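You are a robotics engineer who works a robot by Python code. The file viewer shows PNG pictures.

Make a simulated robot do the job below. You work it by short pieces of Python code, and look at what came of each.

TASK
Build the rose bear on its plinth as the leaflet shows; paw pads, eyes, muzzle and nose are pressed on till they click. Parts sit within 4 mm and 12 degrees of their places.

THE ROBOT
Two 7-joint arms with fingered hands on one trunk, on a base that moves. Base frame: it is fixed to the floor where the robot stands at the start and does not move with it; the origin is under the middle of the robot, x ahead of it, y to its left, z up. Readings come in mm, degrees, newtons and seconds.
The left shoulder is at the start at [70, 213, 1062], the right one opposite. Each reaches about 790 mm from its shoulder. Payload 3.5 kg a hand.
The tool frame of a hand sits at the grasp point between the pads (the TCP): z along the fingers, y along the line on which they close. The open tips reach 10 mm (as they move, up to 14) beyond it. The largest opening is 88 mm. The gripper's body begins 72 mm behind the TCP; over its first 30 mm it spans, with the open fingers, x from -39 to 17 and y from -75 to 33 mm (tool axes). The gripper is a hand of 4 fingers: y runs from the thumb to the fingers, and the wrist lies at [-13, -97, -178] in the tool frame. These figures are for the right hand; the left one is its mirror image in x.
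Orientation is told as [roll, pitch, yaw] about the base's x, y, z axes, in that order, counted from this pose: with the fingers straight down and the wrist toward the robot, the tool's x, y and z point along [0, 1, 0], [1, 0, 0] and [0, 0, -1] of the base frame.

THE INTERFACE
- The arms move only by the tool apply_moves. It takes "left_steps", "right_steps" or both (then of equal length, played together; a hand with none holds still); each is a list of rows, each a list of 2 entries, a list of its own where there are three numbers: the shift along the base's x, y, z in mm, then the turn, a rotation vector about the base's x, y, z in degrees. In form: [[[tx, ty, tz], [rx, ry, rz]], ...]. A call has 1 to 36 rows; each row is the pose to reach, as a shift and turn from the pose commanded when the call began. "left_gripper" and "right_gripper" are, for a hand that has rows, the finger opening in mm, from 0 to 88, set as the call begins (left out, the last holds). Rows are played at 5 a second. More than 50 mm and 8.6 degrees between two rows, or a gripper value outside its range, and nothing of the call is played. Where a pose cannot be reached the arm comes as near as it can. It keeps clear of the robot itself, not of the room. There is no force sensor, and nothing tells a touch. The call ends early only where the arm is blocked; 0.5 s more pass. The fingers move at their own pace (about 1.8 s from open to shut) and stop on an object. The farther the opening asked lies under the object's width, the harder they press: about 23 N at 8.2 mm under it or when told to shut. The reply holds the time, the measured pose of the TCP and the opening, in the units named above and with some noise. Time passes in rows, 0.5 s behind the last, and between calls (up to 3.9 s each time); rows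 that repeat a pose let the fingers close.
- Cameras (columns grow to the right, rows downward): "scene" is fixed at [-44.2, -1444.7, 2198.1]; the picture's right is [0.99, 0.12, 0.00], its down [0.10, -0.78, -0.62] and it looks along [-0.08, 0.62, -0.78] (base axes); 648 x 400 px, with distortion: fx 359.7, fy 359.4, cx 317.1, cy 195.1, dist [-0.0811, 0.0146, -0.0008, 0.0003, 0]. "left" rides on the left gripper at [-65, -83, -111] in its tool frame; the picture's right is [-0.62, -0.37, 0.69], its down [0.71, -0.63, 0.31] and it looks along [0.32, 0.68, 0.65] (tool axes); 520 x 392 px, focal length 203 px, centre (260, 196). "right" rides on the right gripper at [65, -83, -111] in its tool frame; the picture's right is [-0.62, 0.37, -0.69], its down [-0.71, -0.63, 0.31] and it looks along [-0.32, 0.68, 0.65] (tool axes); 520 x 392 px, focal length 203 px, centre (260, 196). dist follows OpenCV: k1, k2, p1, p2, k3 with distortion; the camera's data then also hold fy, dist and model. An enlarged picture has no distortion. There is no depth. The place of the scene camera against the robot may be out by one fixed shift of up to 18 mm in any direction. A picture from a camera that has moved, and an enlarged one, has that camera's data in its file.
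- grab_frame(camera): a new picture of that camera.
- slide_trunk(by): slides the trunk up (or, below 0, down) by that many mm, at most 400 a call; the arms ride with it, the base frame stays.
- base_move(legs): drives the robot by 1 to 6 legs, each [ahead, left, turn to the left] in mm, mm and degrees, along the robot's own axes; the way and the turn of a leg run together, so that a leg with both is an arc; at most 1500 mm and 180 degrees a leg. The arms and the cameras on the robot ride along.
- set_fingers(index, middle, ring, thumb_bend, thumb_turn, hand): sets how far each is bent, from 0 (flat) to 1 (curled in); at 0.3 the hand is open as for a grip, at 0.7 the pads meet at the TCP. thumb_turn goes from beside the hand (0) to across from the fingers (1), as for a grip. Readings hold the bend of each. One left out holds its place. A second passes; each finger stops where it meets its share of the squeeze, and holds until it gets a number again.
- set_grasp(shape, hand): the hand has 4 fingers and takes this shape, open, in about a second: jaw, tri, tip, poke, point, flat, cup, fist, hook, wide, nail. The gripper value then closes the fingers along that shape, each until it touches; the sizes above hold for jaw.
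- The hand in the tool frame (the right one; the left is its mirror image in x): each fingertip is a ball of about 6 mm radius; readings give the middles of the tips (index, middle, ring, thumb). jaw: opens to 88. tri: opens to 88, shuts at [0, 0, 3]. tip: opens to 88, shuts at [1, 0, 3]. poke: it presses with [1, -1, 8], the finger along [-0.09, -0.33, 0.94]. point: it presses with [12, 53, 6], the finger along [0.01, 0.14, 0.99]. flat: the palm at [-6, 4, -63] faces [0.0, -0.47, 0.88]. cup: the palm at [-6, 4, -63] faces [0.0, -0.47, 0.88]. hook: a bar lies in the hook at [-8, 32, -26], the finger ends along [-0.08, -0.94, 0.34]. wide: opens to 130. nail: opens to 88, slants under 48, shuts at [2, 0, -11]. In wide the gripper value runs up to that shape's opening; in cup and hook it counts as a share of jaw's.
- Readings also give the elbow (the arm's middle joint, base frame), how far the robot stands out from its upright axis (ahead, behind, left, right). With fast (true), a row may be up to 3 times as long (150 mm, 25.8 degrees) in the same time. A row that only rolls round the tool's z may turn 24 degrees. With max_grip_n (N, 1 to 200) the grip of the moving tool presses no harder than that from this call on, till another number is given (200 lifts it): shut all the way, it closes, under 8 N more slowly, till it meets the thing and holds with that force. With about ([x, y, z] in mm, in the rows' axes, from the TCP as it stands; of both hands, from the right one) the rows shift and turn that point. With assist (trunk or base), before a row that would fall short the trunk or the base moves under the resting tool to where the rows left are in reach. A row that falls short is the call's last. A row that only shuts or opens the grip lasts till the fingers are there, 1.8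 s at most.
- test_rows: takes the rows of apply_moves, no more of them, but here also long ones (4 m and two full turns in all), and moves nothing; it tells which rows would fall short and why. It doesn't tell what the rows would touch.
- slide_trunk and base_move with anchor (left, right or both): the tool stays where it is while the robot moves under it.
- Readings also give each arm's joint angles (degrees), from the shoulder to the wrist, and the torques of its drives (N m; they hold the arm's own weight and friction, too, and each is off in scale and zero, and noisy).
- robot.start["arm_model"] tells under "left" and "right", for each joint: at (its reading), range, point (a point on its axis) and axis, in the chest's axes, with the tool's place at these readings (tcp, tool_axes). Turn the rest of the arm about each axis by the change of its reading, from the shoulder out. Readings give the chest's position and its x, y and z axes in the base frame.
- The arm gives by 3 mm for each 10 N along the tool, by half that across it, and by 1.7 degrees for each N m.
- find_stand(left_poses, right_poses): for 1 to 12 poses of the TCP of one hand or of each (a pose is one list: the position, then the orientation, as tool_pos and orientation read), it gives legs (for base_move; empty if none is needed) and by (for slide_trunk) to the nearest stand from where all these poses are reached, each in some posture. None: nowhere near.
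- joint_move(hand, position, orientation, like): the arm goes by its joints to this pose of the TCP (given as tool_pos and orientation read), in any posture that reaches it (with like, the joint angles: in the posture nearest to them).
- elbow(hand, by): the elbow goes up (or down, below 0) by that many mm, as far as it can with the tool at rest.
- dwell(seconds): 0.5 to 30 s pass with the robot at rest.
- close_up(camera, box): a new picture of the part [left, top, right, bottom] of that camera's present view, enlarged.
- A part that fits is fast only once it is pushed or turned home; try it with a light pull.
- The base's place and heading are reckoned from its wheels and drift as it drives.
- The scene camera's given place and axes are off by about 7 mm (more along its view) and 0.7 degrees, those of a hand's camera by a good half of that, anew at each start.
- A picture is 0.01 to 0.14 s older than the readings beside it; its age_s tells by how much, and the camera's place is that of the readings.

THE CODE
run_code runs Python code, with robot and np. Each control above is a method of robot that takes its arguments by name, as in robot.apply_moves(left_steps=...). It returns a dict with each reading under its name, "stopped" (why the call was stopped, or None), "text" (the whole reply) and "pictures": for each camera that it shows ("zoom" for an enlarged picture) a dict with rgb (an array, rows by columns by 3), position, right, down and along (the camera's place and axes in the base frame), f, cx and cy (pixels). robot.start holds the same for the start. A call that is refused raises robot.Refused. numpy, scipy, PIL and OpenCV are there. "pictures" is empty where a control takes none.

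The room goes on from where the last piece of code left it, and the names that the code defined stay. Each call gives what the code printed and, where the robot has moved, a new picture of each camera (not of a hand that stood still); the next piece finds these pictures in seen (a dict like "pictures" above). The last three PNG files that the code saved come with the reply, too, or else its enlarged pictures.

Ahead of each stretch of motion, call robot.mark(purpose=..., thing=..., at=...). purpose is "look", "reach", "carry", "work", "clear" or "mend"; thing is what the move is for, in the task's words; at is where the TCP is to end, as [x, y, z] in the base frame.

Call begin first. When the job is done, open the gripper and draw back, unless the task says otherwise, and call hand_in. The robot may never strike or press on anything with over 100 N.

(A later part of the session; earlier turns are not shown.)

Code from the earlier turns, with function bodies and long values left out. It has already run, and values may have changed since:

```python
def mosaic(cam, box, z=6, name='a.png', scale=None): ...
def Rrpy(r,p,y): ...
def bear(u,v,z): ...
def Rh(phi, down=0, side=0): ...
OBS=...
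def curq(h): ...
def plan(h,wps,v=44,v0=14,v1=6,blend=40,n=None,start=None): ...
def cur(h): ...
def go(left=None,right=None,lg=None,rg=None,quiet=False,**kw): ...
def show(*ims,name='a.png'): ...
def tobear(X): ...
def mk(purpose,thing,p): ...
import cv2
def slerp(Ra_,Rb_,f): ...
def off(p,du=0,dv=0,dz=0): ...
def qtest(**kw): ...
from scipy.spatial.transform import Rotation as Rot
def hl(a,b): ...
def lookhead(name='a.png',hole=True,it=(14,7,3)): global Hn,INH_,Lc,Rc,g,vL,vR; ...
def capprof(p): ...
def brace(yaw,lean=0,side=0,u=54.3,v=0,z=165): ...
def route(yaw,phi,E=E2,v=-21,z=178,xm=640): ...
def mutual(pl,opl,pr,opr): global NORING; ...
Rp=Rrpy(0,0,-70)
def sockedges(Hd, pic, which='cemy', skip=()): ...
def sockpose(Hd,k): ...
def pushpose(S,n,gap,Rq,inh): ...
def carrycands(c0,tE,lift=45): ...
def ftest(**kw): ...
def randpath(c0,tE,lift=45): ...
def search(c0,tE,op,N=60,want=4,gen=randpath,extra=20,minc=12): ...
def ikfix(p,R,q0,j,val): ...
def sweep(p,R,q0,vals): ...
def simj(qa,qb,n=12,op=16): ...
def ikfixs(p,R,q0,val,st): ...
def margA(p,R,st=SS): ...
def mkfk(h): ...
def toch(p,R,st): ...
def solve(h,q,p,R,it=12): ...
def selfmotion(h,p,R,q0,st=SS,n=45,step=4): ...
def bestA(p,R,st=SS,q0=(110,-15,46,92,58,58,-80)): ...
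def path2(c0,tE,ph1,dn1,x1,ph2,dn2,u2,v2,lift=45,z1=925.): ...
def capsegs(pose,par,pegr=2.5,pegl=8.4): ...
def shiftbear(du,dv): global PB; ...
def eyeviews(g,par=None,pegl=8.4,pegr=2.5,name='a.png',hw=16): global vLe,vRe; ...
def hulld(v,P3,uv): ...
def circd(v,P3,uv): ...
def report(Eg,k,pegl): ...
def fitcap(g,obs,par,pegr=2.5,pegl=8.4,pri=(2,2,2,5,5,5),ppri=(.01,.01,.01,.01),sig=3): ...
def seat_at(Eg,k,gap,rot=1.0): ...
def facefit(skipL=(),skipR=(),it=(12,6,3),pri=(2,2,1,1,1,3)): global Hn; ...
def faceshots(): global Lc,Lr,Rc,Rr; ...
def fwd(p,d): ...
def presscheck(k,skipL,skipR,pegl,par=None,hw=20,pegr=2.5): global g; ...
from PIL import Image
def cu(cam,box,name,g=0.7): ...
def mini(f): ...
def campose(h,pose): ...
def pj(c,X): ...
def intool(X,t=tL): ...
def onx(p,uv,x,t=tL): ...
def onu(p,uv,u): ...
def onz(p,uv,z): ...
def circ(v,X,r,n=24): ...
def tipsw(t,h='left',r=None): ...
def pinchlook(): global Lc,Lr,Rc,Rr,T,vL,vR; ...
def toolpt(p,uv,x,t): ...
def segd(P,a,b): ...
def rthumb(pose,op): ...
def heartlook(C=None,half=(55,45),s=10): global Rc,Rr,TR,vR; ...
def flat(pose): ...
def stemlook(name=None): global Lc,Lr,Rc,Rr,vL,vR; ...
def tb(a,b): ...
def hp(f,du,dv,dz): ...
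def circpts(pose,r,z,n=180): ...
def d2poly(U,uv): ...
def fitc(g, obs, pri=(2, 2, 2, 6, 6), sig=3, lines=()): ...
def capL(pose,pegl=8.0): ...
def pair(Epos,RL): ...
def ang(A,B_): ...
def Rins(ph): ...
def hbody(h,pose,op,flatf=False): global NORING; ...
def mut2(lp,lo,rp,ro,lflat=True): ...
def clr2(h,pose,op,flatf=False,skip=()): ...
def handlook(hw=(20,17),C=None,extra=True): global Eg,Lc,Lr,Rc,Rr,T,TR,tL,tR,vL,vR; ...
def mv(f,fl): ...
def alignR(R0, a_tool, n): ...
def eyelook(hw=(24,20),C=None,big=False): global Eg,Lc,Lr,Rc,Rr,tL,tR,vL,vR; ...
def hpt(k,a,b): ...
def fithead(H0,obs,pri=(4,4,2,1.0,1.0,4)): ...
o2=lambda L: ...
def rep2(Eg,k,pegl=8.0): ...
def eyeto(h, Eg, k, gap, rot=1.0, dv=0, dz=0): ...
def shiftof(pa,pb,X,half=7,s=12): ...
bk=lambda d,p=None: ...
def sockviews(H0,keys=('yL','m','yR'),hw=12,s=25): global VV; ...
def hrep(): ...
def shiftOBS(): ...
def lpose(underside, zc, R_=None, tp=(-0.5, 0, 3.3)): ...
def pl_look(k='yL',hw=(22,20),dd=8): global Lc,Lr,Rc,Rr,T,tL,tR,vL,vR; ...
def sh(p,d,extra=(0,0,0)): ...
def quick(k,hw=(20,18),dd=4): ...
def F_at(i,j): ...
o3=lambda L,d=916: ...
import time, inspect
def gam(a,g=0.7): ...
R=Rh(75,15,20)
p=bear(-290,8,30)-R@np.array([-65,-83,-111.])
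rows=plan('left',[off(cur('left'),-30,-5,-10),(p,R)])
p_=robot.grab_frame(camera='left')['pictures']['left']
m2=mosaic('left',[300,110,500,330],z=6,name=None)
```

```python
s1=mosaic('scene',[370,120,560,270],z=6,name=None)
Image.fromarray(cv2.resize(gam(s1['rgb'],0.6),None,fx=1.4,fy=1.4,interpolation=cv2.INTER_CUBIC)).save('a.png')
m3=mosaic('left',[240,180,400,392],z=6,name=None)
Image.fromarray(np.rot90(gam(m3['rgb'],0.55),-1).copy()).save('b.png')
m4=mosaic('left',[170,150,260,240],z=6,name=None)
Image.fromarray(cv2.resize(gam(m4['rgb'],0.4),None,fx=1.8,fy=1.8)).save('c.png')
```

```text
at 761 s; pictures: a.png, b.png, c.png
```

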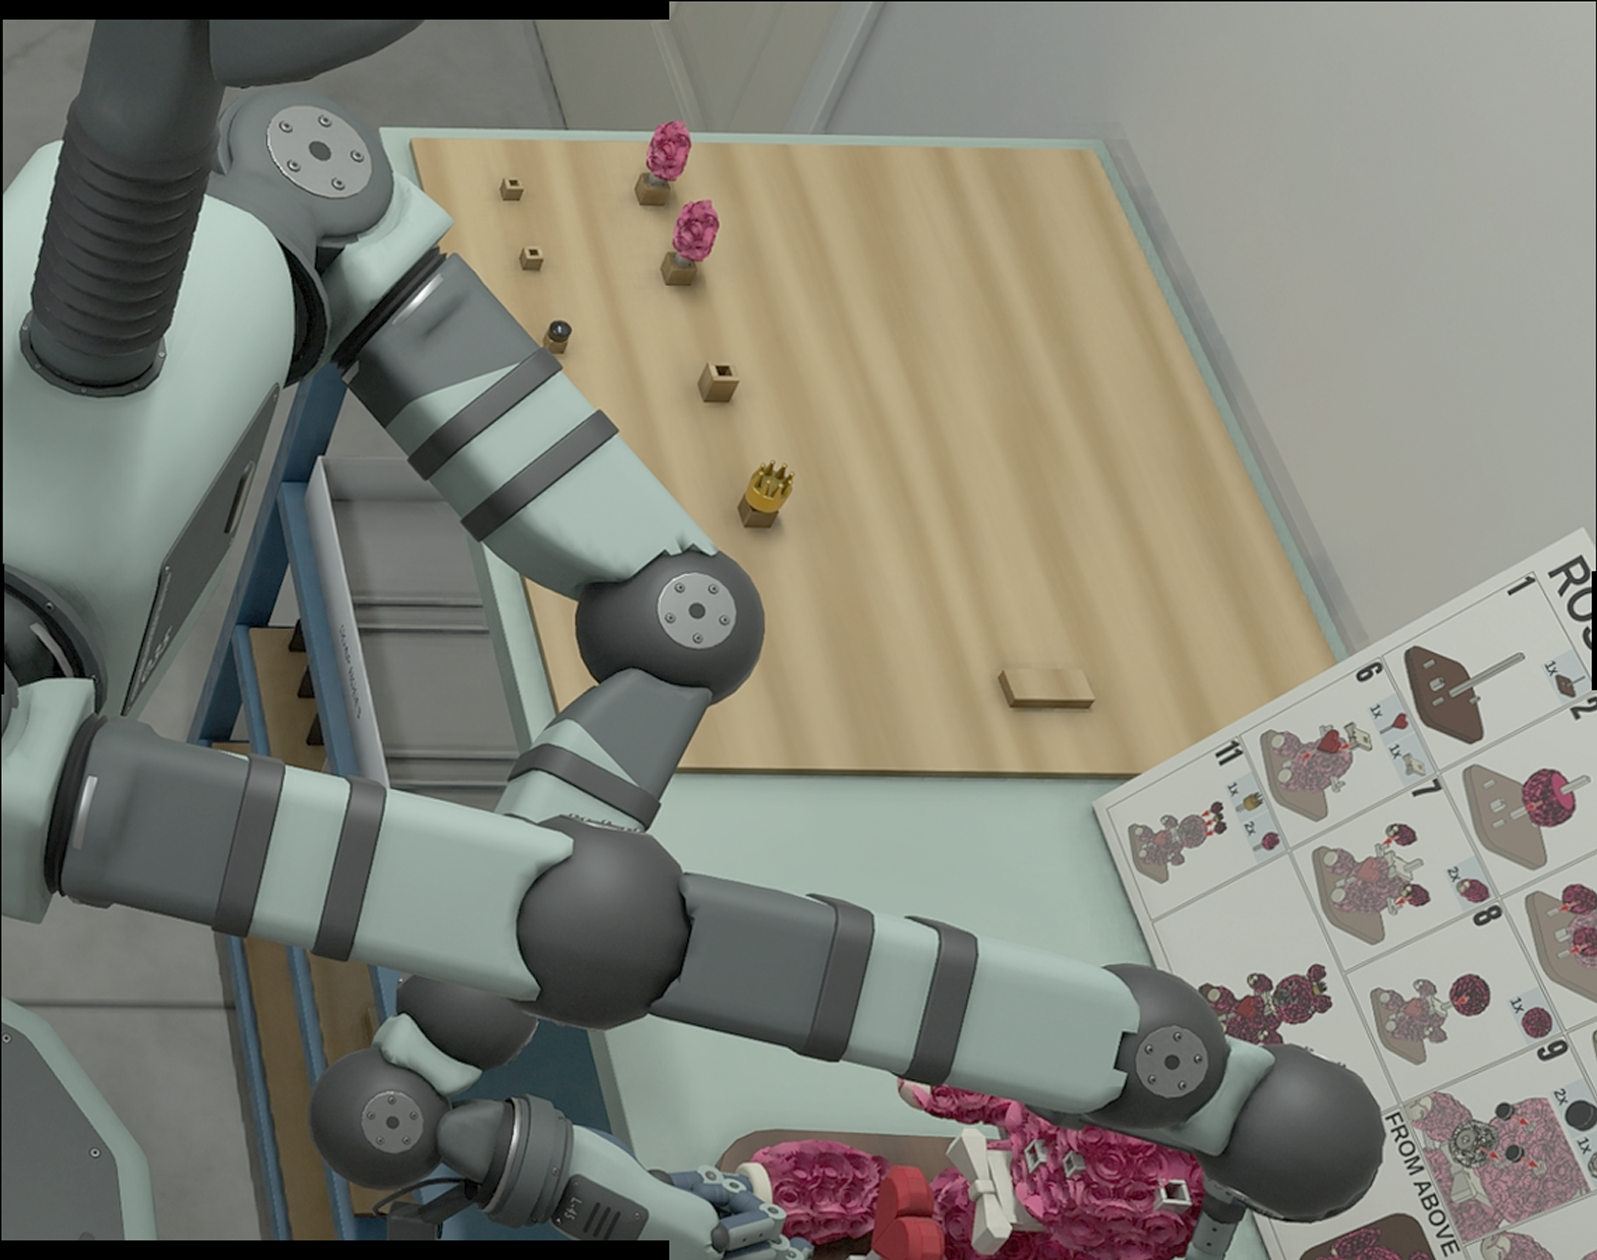

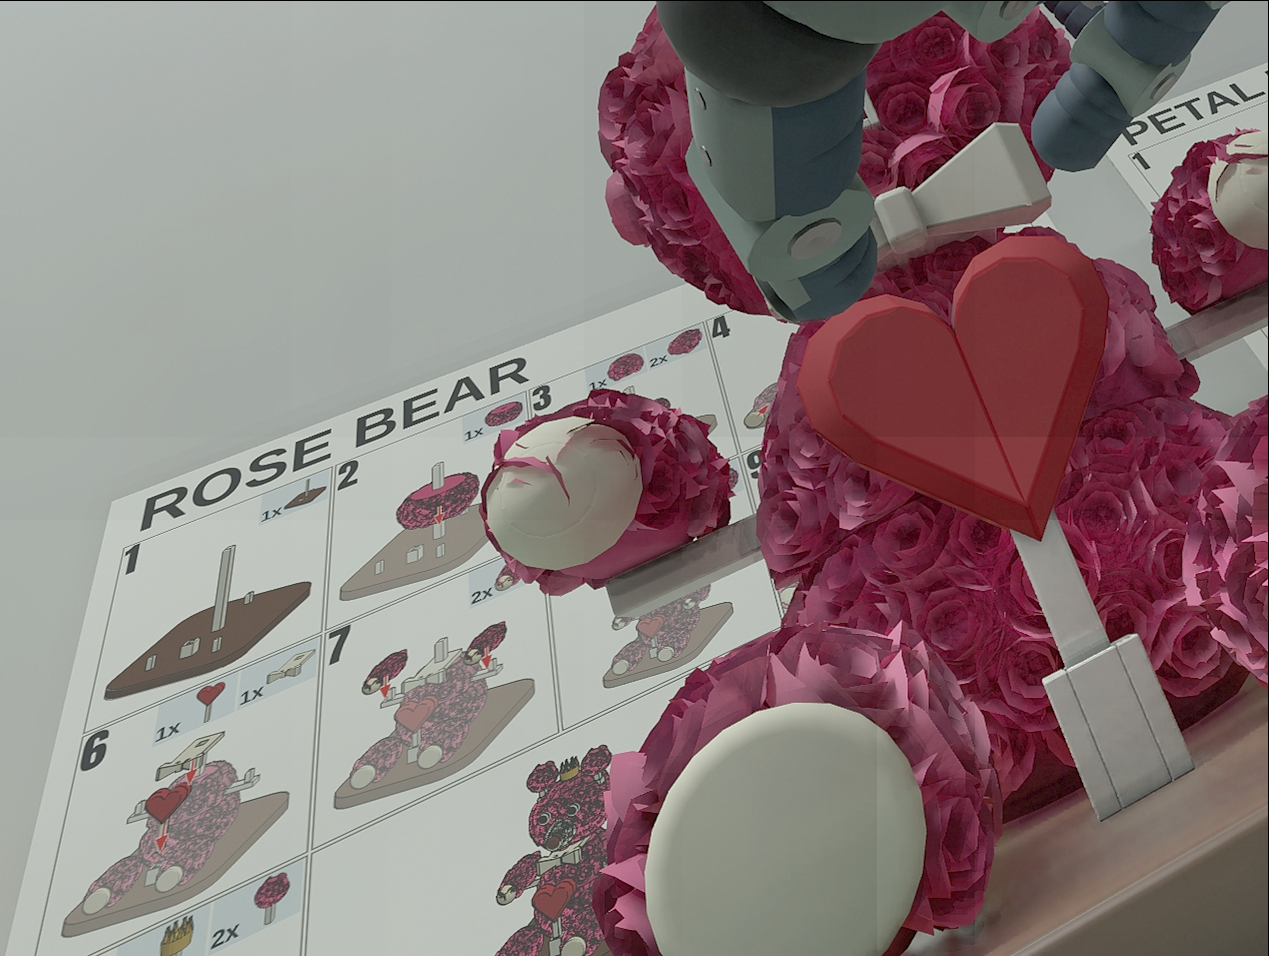

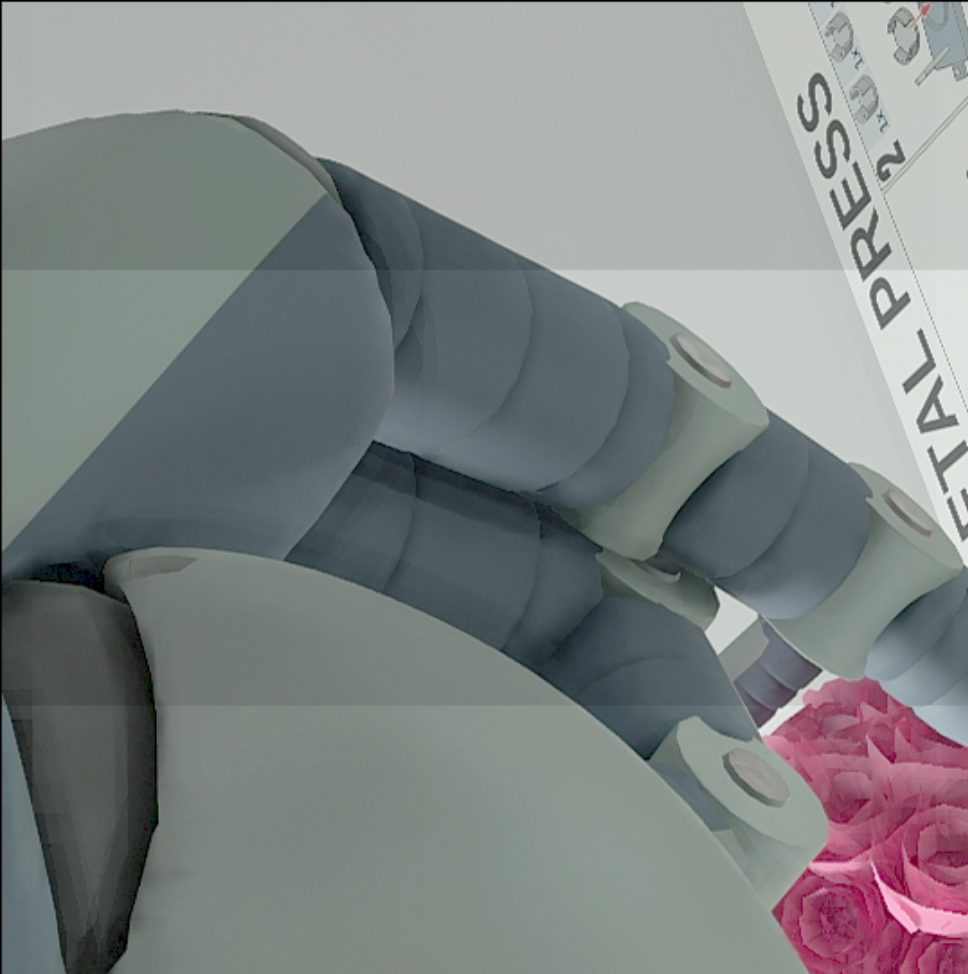

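```python
s1=mosaic('scene',[90,225,215,400],z=6,name=None)
s2=mosaic('scene',[165,75,280,240],z=6,name=None)
show(gam(s1['rgb'],0.55),gam(s2['rgb'],0.55),name='a.png')
m3=mosaic('left',[380,0,520,170],z=4,name=None)
Image.fromarray(gam(m3['rgb'],0.45)).save('b.png')
m4=mosaic('right',[120,0,330,130],z=5,name=None)
m5=mosaic('right',[0,230,330,392],z=4,name=None)
Image.fromarray(np.vstack([np.pad(gam(m4['rgb'],0.6),((0,4),(0,m5['rgb'].shape[1]-m4['rgb'].shape[1]),(0,0))),gam(m5['rgb'],0.6)])).save('c.png')
```

```text
at 779 s; pictures: a.png, b.png, c.png
```

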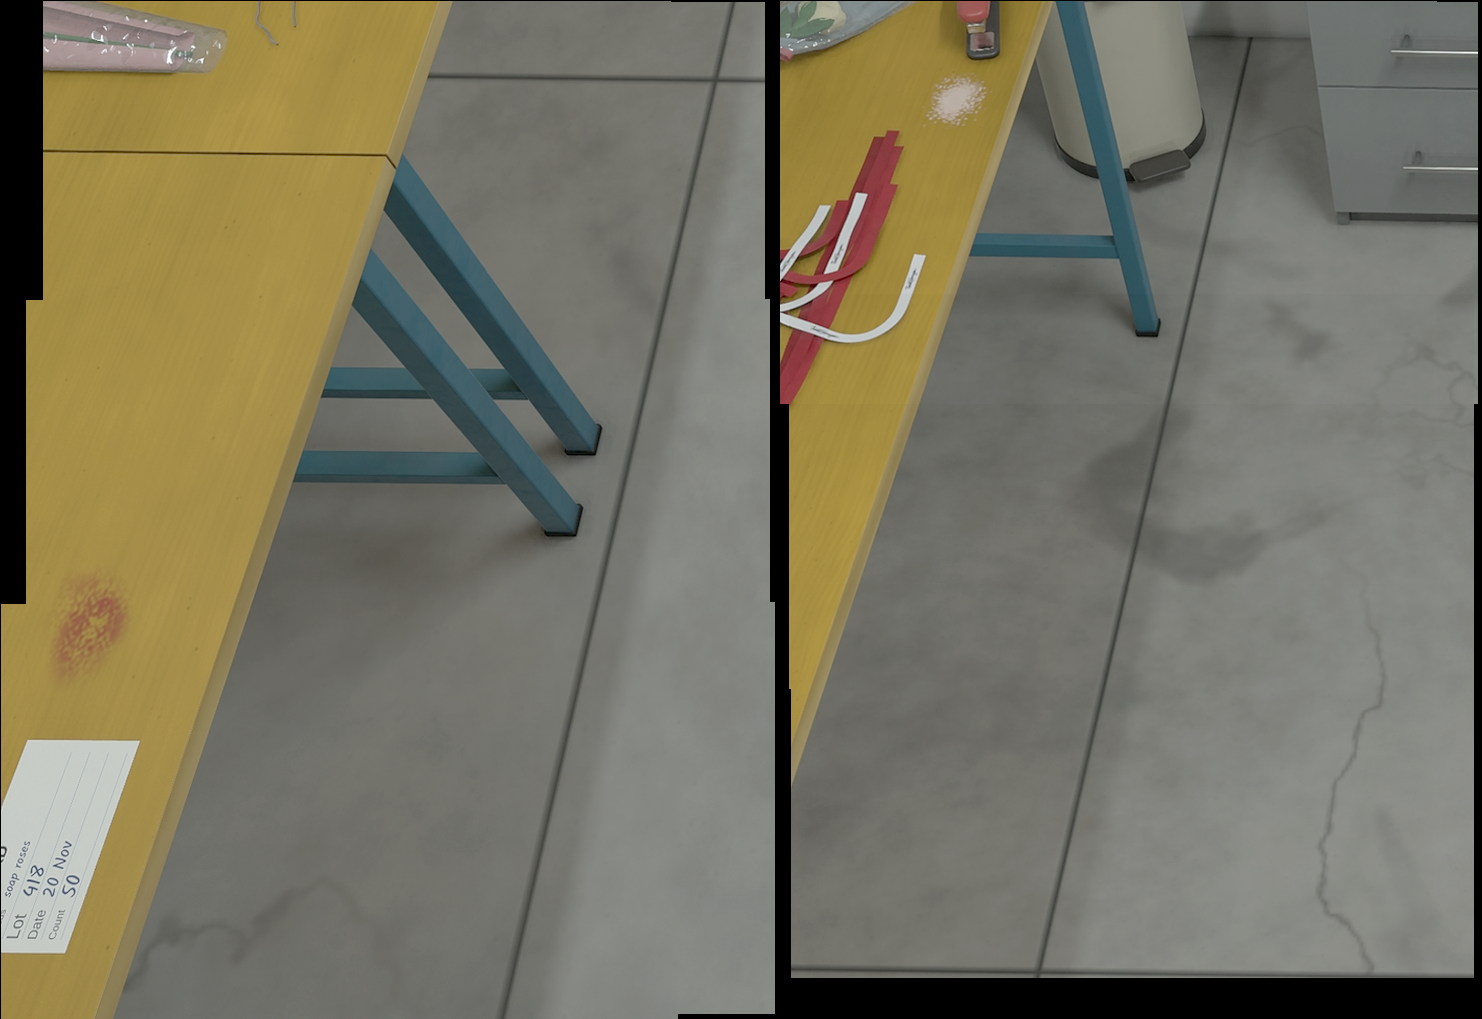

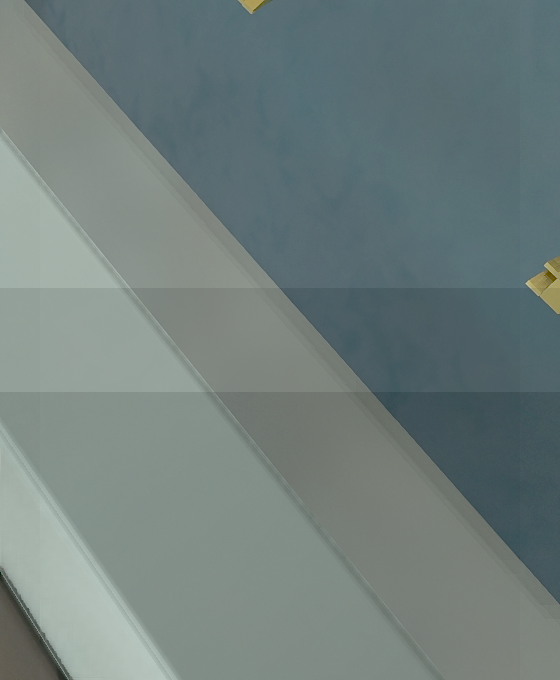

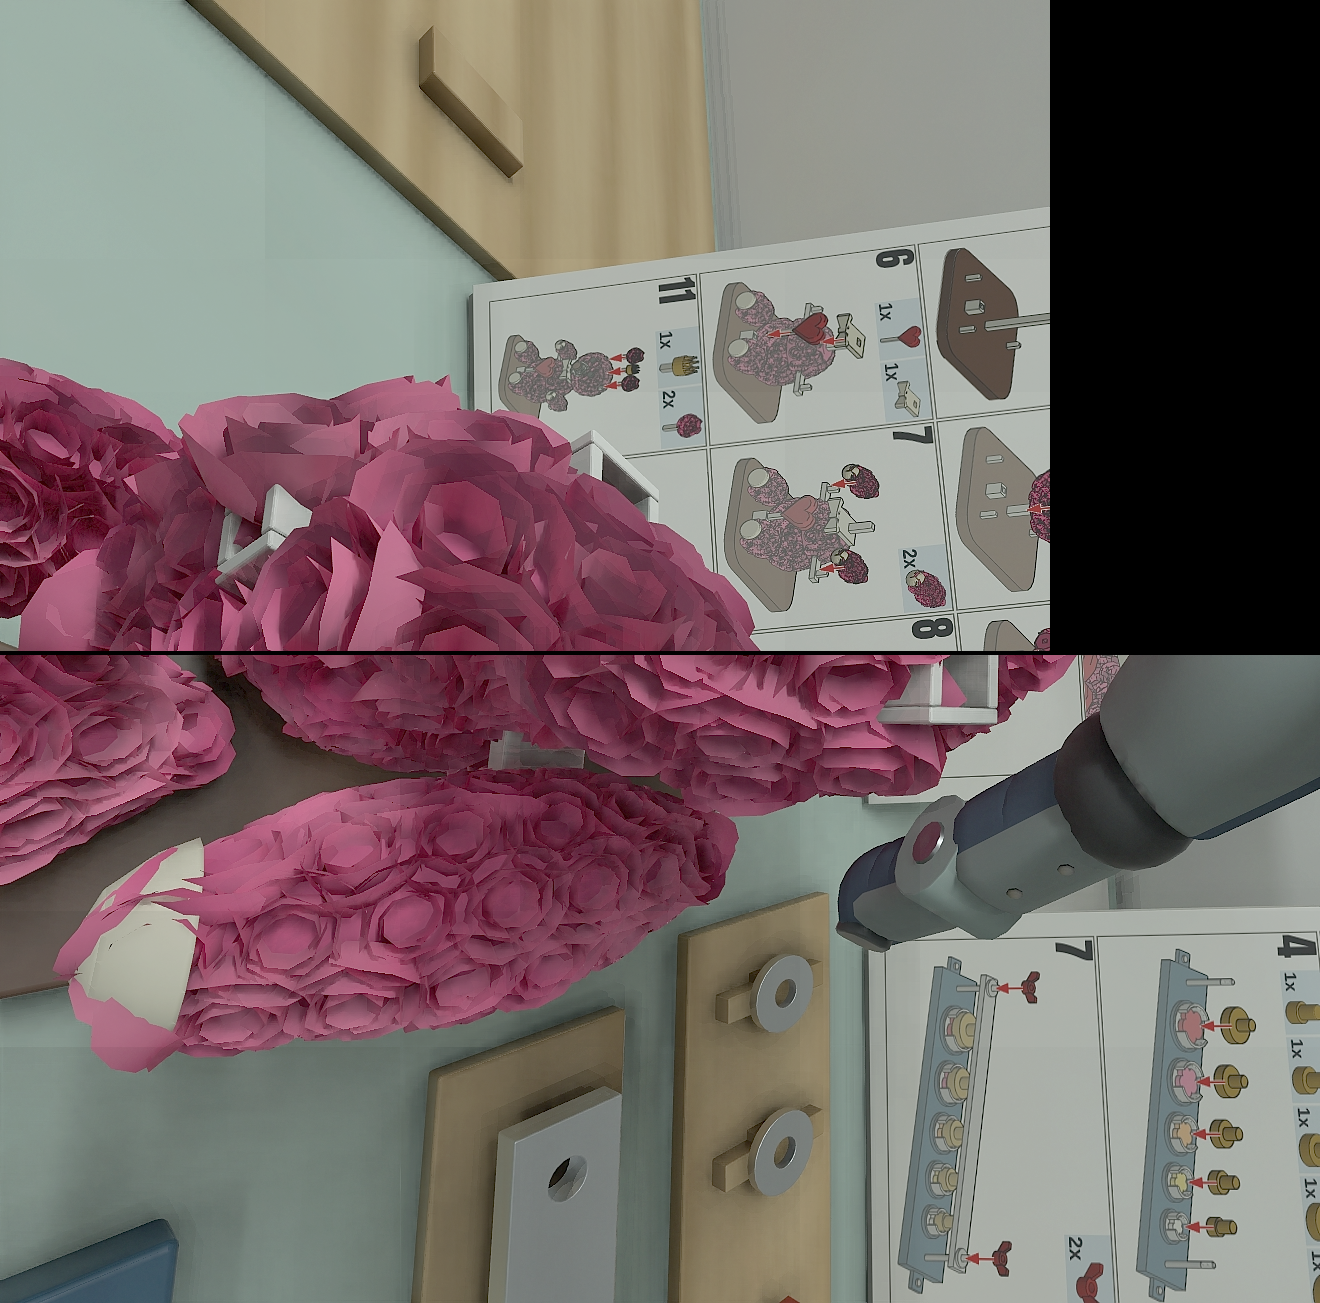

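```python
for ph_,dn_,sd_,cp in [(80,25,-15,(-70,245,45)),(75,30,-20,(-60,250,55)),(90,20,-25,(-50,260,40)),(80,30,-30,(-30,265,60))]:
    R=Rh(ph_,dn_,sd_); camp=bear(*cp)
    p=camp-R@np.array([-65,-83,-111.])
    c=campose('left',(p,R))
    print((ph_,dn_,sd_),np.round(tobear(p)),'pocket',pj(c,bear(-35,35,5)),'front',pj(c,bear(-135,60,0)),'back',pj(c,bear(90,0,0)),'collar',pj(c,bear(-30,25,120)), clr2('left',(p,R),30))
    rows=plan('left',[(bear(-150,110,105),Rh(78,20,5)),(p,R)])
    print('   ',len(rows),qtest(left=rows),min(clr2('left',r_,30) for r_ in rows))
```

```text
(80, 25, -15) [ 41. 142.  69.] pocket [278.  70. 182.] front [ 231. -141.  103.] back [306. 162. 283.] collar [174. 128. 207.] (19.9, 'armL')
    11 (False, "test: left hand would fall short: row 8 (row 8: the arm would meet the robot's body; short by 26.0 mm and 3.0") (5.2, 'armL')
(75, 30, -20) [ 48. 143.  72.] pocket [297.  67. 184.] front [ 280. -146.  108.] back [312. 166. 283.] collar [186. 113. 206.] (23.7, 'armL')
    11 (False, "test: left hand would fall short: row 7 (row 7: the arm would meet the robot's body; short by 4.0 mm and 0.0 d") (5.0, 'armL')
(90, 20, -25) [ 30. 131.  63.] pocket [263. 113. 210.] front [200. -14. 150.] back [310. 191. 287.] collar [181. 177. 230.] (17.8, 'armL')
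    11 (False, 'test: left hand would fall short: row 7, 8, 9, 10, 11 (row 7: joint 2 at its end (1 is at the shoulder); short') (6.8, 'armL')
(80, 30, -30) [ 52. 136.  72.] pocket [288.  91. 207.] front [260. -60. 147.] back [312. 186. 285.] collar [189. 137. 224.] (21.7, 'armL')
    11 (False, 'test: left hand would fall short: row 7, 8, 9, 10, 11 (row 7: joint 2 at its end (1 is at the shoulder); short') (3.3, 'armL')
at 782 s; pictures: scene
```

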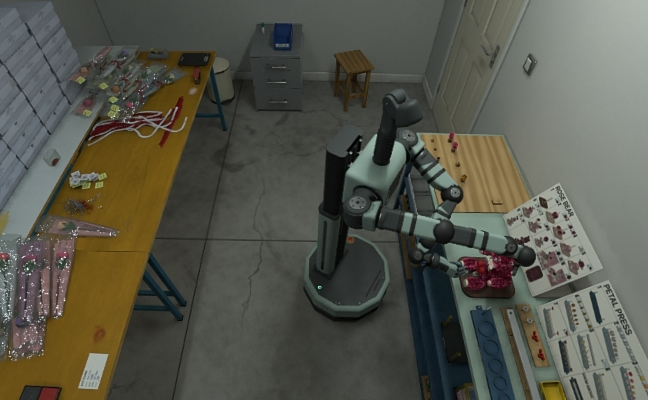

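```python
for ph_,dn_,sd_,cp in [(80,50,0,(-50,240,70)),(75,60,-10,(-40,240,85)),(90,45,10,(-70,230,50)),(70,45,0,(-70,240,70)),(60,50,-20,(-50,250,80))]:
    R=Rh(ph_,dn_,sd_); camp=bear(*cp)
    p=camp-R@np.array([-65,-83,-111.])
    c=campose('left',(p,R))
    print((ph_,dn_,sd_),np.round(tobear(p)),'pocket',pj(c,bear(-35,35,5)),'back',pj(c,bear(90,0,0)),'collar',pj(c,bear(-30,25,120)), clr2('left',(p,R),30))
    rows=plan('left',[(bear(-150,90,120),Rh(70,40,10)),(bear(-50,180,90),slerp(Rh(70,40,10),R,0.8)),(p,R)])
    print('   ',len(rows),qtest(left=rows),min(clr2('left',r_,30) for r_ in rows))
```

```text
(80, 50, 0) [ 81. 170.  35.] pocket [272.  -8. 151.] back [257. 122. 268.] collar [104. -13. 136.] (40.7, 'table')
    13 (True, 'test: every row is in reach') (22.7, 'pad2')
(75, 60, -10) [ 76. 155.  31.] pocket [290.  37. 171.] back [256. 148. 276.] collar [138.   2. 144.] (35.7, 'table')
    13 (True, 'test: every row is in reach') (22.7, 'pad2')
(90, 45, 10) [ 67. 170.  17.] pocket [216.   5. 146.] back [228. 128. 265.] collar [ 35.  23. 128.] (22.0, 'table')
    13 (True, 'test: every row is in reach') (22.0, 'table')
(70, 45, 0) [ 72. 184.  55.] pocket [311. -29. 143.] back [286. 104. 267.] collar [148. -21. 143.] (57.1, 'armL')
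    13 (True, 'test: every row is in reach') (22.6, 'pad2')
(60, 50, -20) [ 74. 163.  58.] pocket [335.  33. 170.] back [299. 144. 282.] collar [197.  22. 169.] (46.3, 'armL')
    13 (True, 'test: every row is in reach') (22.6, 'pad2')
at 786 s; pictures: scene
```

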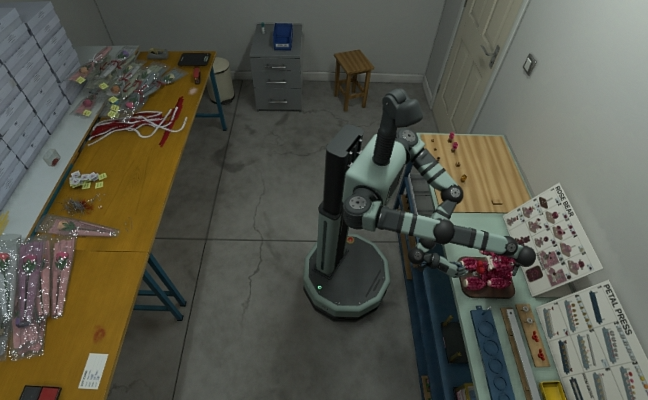

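```python
R=Rh(70,55,-25); p=bear(-45,240,78)-R@np.array([-65,-83,-111.])
c=campose('left',(p,R)); print(np.round(tobear(p)),pj(c,bear(-35,35,5)),pj(c,bear(-30,25,120)),pj(c,bear(-120,50,5)),clr2('left',(p,R),30))
rows=plan('left',[(bear(-150,90,120),Rh(70,40,5)),(bear(-50,170,85),slerp(Rh(70,40,5),R,0.7)),(p,R)])
ok=qtest(left=rows); print(len(rows),ok,min(clr2('left',r_,30) for r_ in rows))
if ok[0]:
    mk('mend','fallen eye (look for it)',p)
    go(left=rows)
    p_=robot.grab_frame(camera='left')['pictures']['left']
    Image.fromarray(cv2.resize(gam(p_['rgb']),None,fx=2.6,fy=2.6,interpolation=cv2.INTER_CUBIC)).save('a.png')
    m2=mosaic('left',[170,0,390,200],z=6,name=None)
    Image.fromarray(np.rot90(gam(m2['rgb'],0.5),-1).copy()).save('b.png')
```

```text
[ 56. 132.  38.] [291.  90. 190.] [160.  80. 175.] [322. -51. 134.] (19.1, 'armL')
13 (True, 'test: every row is in reach') (18.1, 'armL')
t 792.1 left [ 692.13 -548.38  834.8 ] [33.3, -11.6, -93.2] err [-0.95  0.15 -0.07] [-0.28  0.06  0.13] open 28.8 q [76, 50, 81, 91, 12, 8, -136] chest 1140.4
at 800 s; pictures: scene, left, a.png, b.png
```

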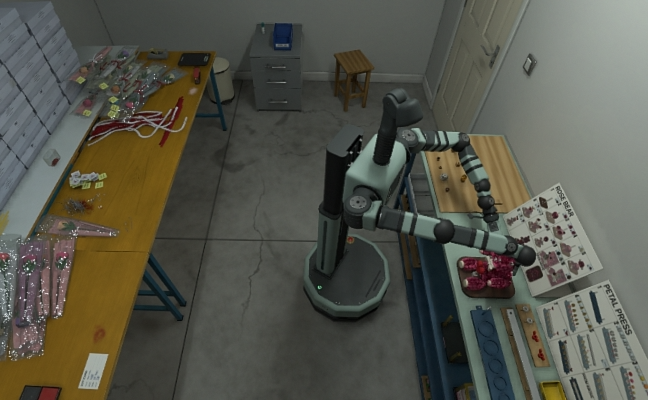

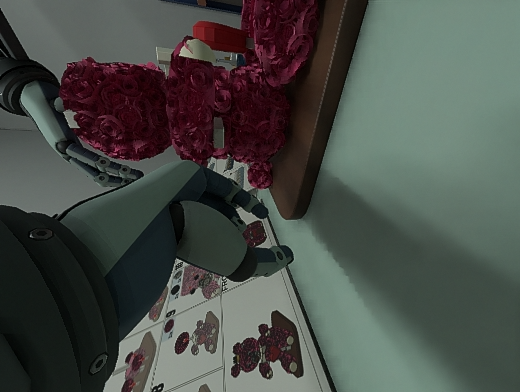

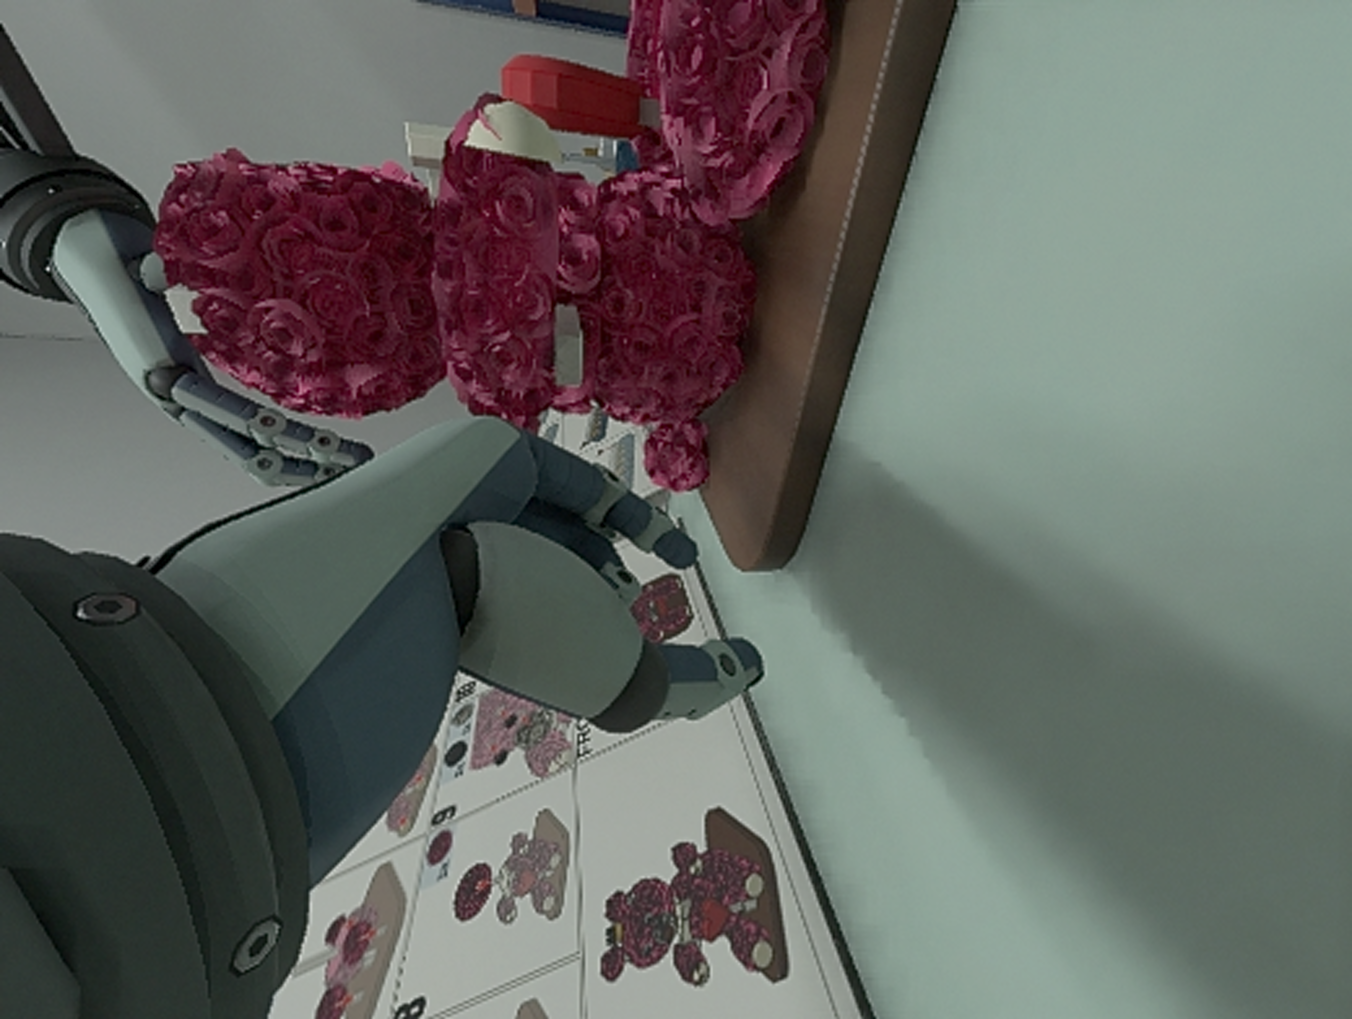

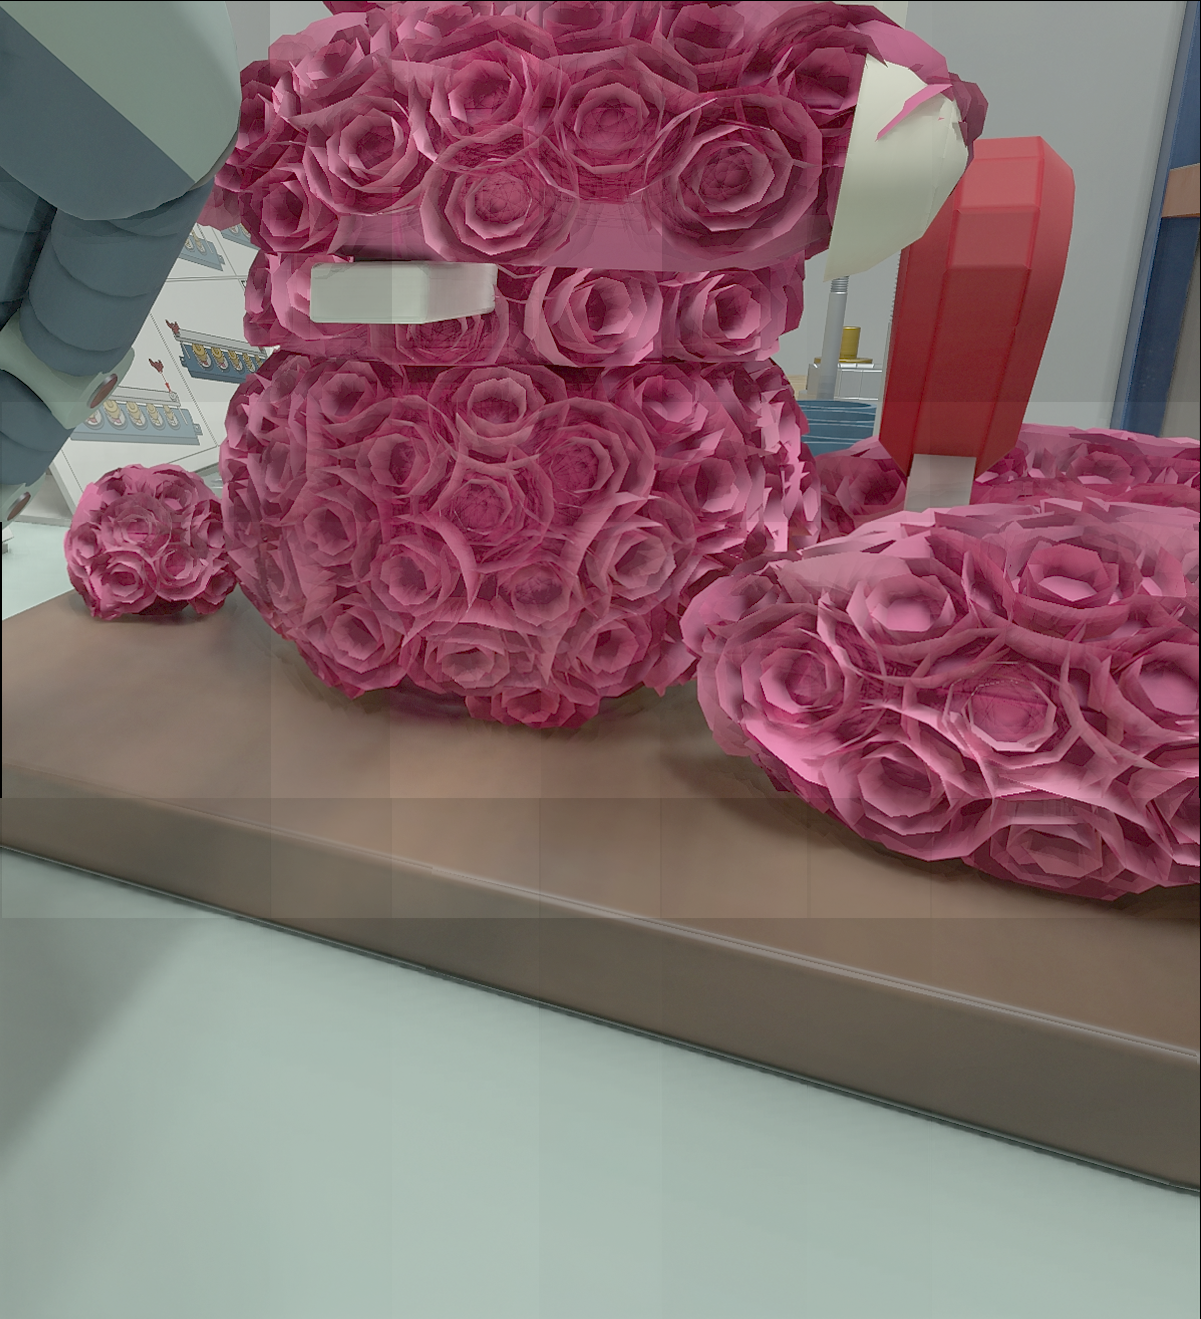

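```python
s1=mosaic('scene',[380,150,490,290],z=6,name=None)
Image.fromarray(cv2.resize(gam(s1['rgb'],0.55),None,fx=1.9,fy=1.9,interpolation=cv2.INTER_CUBIC)).save('a.png')
```

```text
at 804 s; pictures: a.png
```

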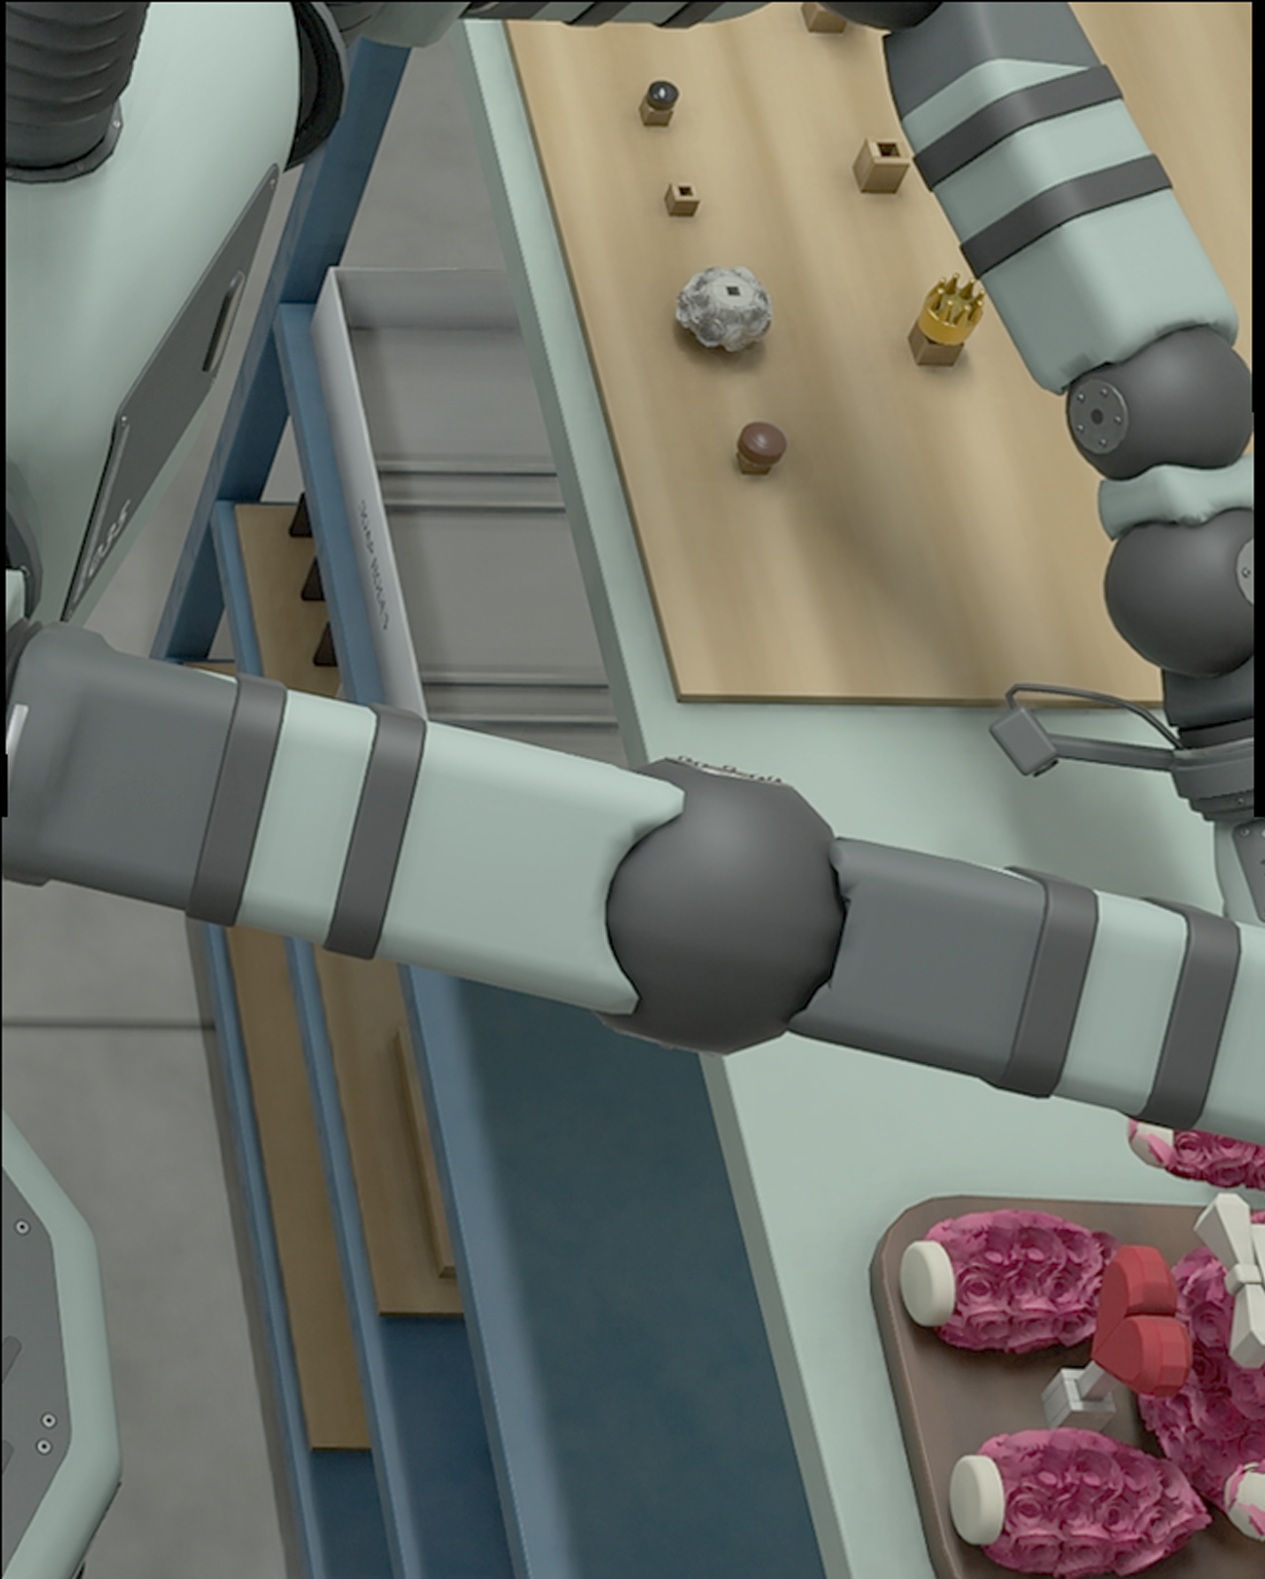

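```python
print(np.round(Rot.from_matrix(Rp@Rrpy(0,0,0).T).as_euler('xyz',degrees=True)))
for k in ['tE','tE1','Epick','E1','EA','EB']:
    if k in globals(): print(k,globals()[k])
import textwrap
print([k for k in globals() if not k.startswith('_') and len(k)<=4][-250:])
pB=np.array([486.3,-5.4,880.])
rows=plan('left',[(np.array([640,-470,905.]),slerp(cur('left')[1],Rp,0.3)),(np.array([520,-120,915.]),Rp),(pB,Rp)])
print(len(rows),qtest(left=rows),min(clr2('left',r_,30) for r_ in rows))
c=campose('left',(pB,Rp)); print(c)
```

```text
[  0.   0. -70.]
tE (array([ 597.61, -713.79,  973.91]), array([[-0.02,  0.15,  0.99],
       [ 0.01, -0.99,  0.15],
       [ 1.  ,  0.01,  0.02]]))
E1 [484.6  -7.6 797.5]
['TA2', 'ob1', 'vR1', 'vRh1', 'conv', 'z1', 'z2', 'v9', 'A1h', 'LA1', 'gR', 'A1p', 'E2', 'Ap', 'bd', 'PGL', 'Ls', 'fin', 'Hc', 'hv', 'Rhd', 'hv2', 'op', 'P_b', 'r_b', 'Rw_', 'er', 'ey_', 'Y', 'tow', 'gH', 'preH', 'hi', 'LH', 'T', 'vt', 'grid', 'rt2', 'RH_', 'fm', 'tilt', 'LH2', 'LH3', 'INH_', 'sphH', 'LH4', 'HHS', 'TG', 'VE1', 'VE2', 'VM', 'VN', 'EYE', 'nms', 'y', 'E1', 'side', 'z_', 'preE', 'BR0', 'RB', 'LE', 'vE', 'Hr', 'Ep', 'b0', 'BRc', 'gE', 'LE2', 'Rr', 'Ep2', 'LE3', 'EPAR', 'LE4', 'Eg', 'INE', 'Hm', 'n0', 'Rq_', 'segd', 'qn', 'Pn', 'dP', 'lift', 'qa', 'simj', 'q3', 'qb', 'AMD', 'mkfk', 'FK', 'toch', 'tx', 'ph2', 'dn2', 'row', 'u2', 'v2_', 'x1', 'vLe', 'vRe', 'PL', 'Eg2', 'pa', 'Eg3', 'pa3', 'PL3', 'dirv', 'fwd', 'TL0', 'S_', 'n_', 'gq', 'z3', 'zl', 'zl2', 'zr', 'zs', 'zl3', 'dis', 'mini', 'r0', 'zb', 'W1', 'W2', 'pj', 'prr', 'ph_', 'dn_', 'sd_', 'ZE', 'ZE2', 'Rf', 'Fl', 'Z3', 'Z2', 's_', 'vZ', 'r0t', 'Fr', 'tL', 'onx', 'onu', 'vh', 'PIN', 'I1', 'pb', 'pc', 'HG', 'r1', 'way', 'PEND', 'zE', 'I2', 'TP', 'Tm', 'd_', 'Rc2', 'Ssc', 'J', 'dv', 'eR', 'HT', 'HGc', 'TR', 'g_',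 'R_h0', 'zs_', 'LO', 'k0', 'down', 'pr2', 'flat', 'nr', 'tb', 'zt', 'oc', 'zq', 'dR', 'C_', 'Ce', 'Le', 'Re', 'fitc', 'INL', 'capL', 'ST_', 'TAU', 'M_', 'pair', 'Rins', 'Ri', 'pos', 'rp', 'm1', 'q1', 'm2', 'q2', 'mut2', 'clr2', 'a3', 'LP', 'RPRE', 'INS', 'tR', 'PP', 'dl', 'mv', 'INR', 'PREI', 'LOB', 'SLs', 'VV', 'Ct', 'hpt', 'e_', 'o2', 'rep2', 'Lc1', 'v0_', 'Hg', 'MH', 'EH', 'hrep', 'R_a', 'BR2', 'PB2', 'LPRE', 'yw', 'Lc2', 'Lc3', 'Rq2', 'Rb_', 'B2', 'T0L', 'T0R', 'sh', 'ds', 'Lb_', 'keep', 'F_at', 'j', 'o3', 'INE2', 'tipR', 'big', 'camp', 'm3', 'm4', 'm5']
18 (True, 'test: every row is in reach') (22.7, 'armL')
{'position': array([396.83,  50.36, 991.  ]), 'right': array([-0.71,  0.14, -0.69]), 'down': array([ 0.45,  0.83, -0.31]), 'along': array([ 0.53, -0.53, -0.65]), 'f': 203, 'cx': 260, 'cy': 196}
at 806 s; pictures: scene
```

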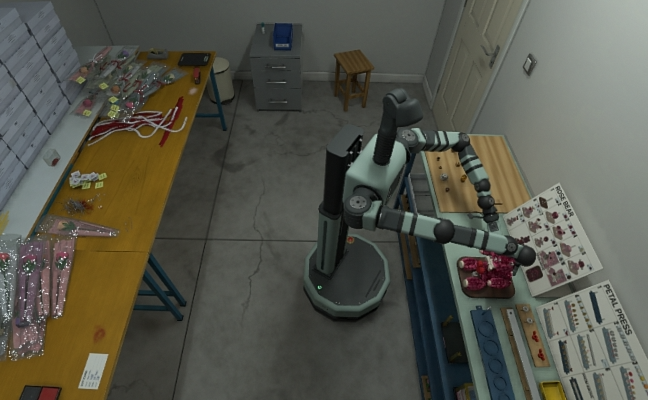

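```python
pB=np.array([486.3,-5.4,838.])
rows=plan('left',[(np.array([640,-470,905.]),slerp(cur('left')[1],Rp,0.3)),(np.array([510,-90,905.]),Rp),(pB+[0,0,25],Rp),(pB,Rp)],blend=30)
ok=qtest(left=rows); print(len(rows),ok,min(clr2('left',r_,30) for r_ in rows))
if ok[0]:
    mk('reach','eye',pB)
    go(left=rows)
    p_=robot.grab_frame(camera='left')['pictures']['left']
    Image.fromarray(cv2.resize(gam(p_['rgb']),None,fx=2.6,fy=2.6,interpolation=cv2.INTER_CUBIC)).save('a.png')
```

```text
18 (True, 'test: every row is in reach') (23.0, 'armL')
t 813.0 left [486.14  -6.82 837.  ] [0.1, 0.1, -70.2] err [-0.16 -1.42 -1.  ] [ 0.13 -0.06  0.06] open 28.8 q [78, 114, 81, 82, 60, -43, -162] chest 1139.9
at 814 s; pictures: scene, left, a.png
```

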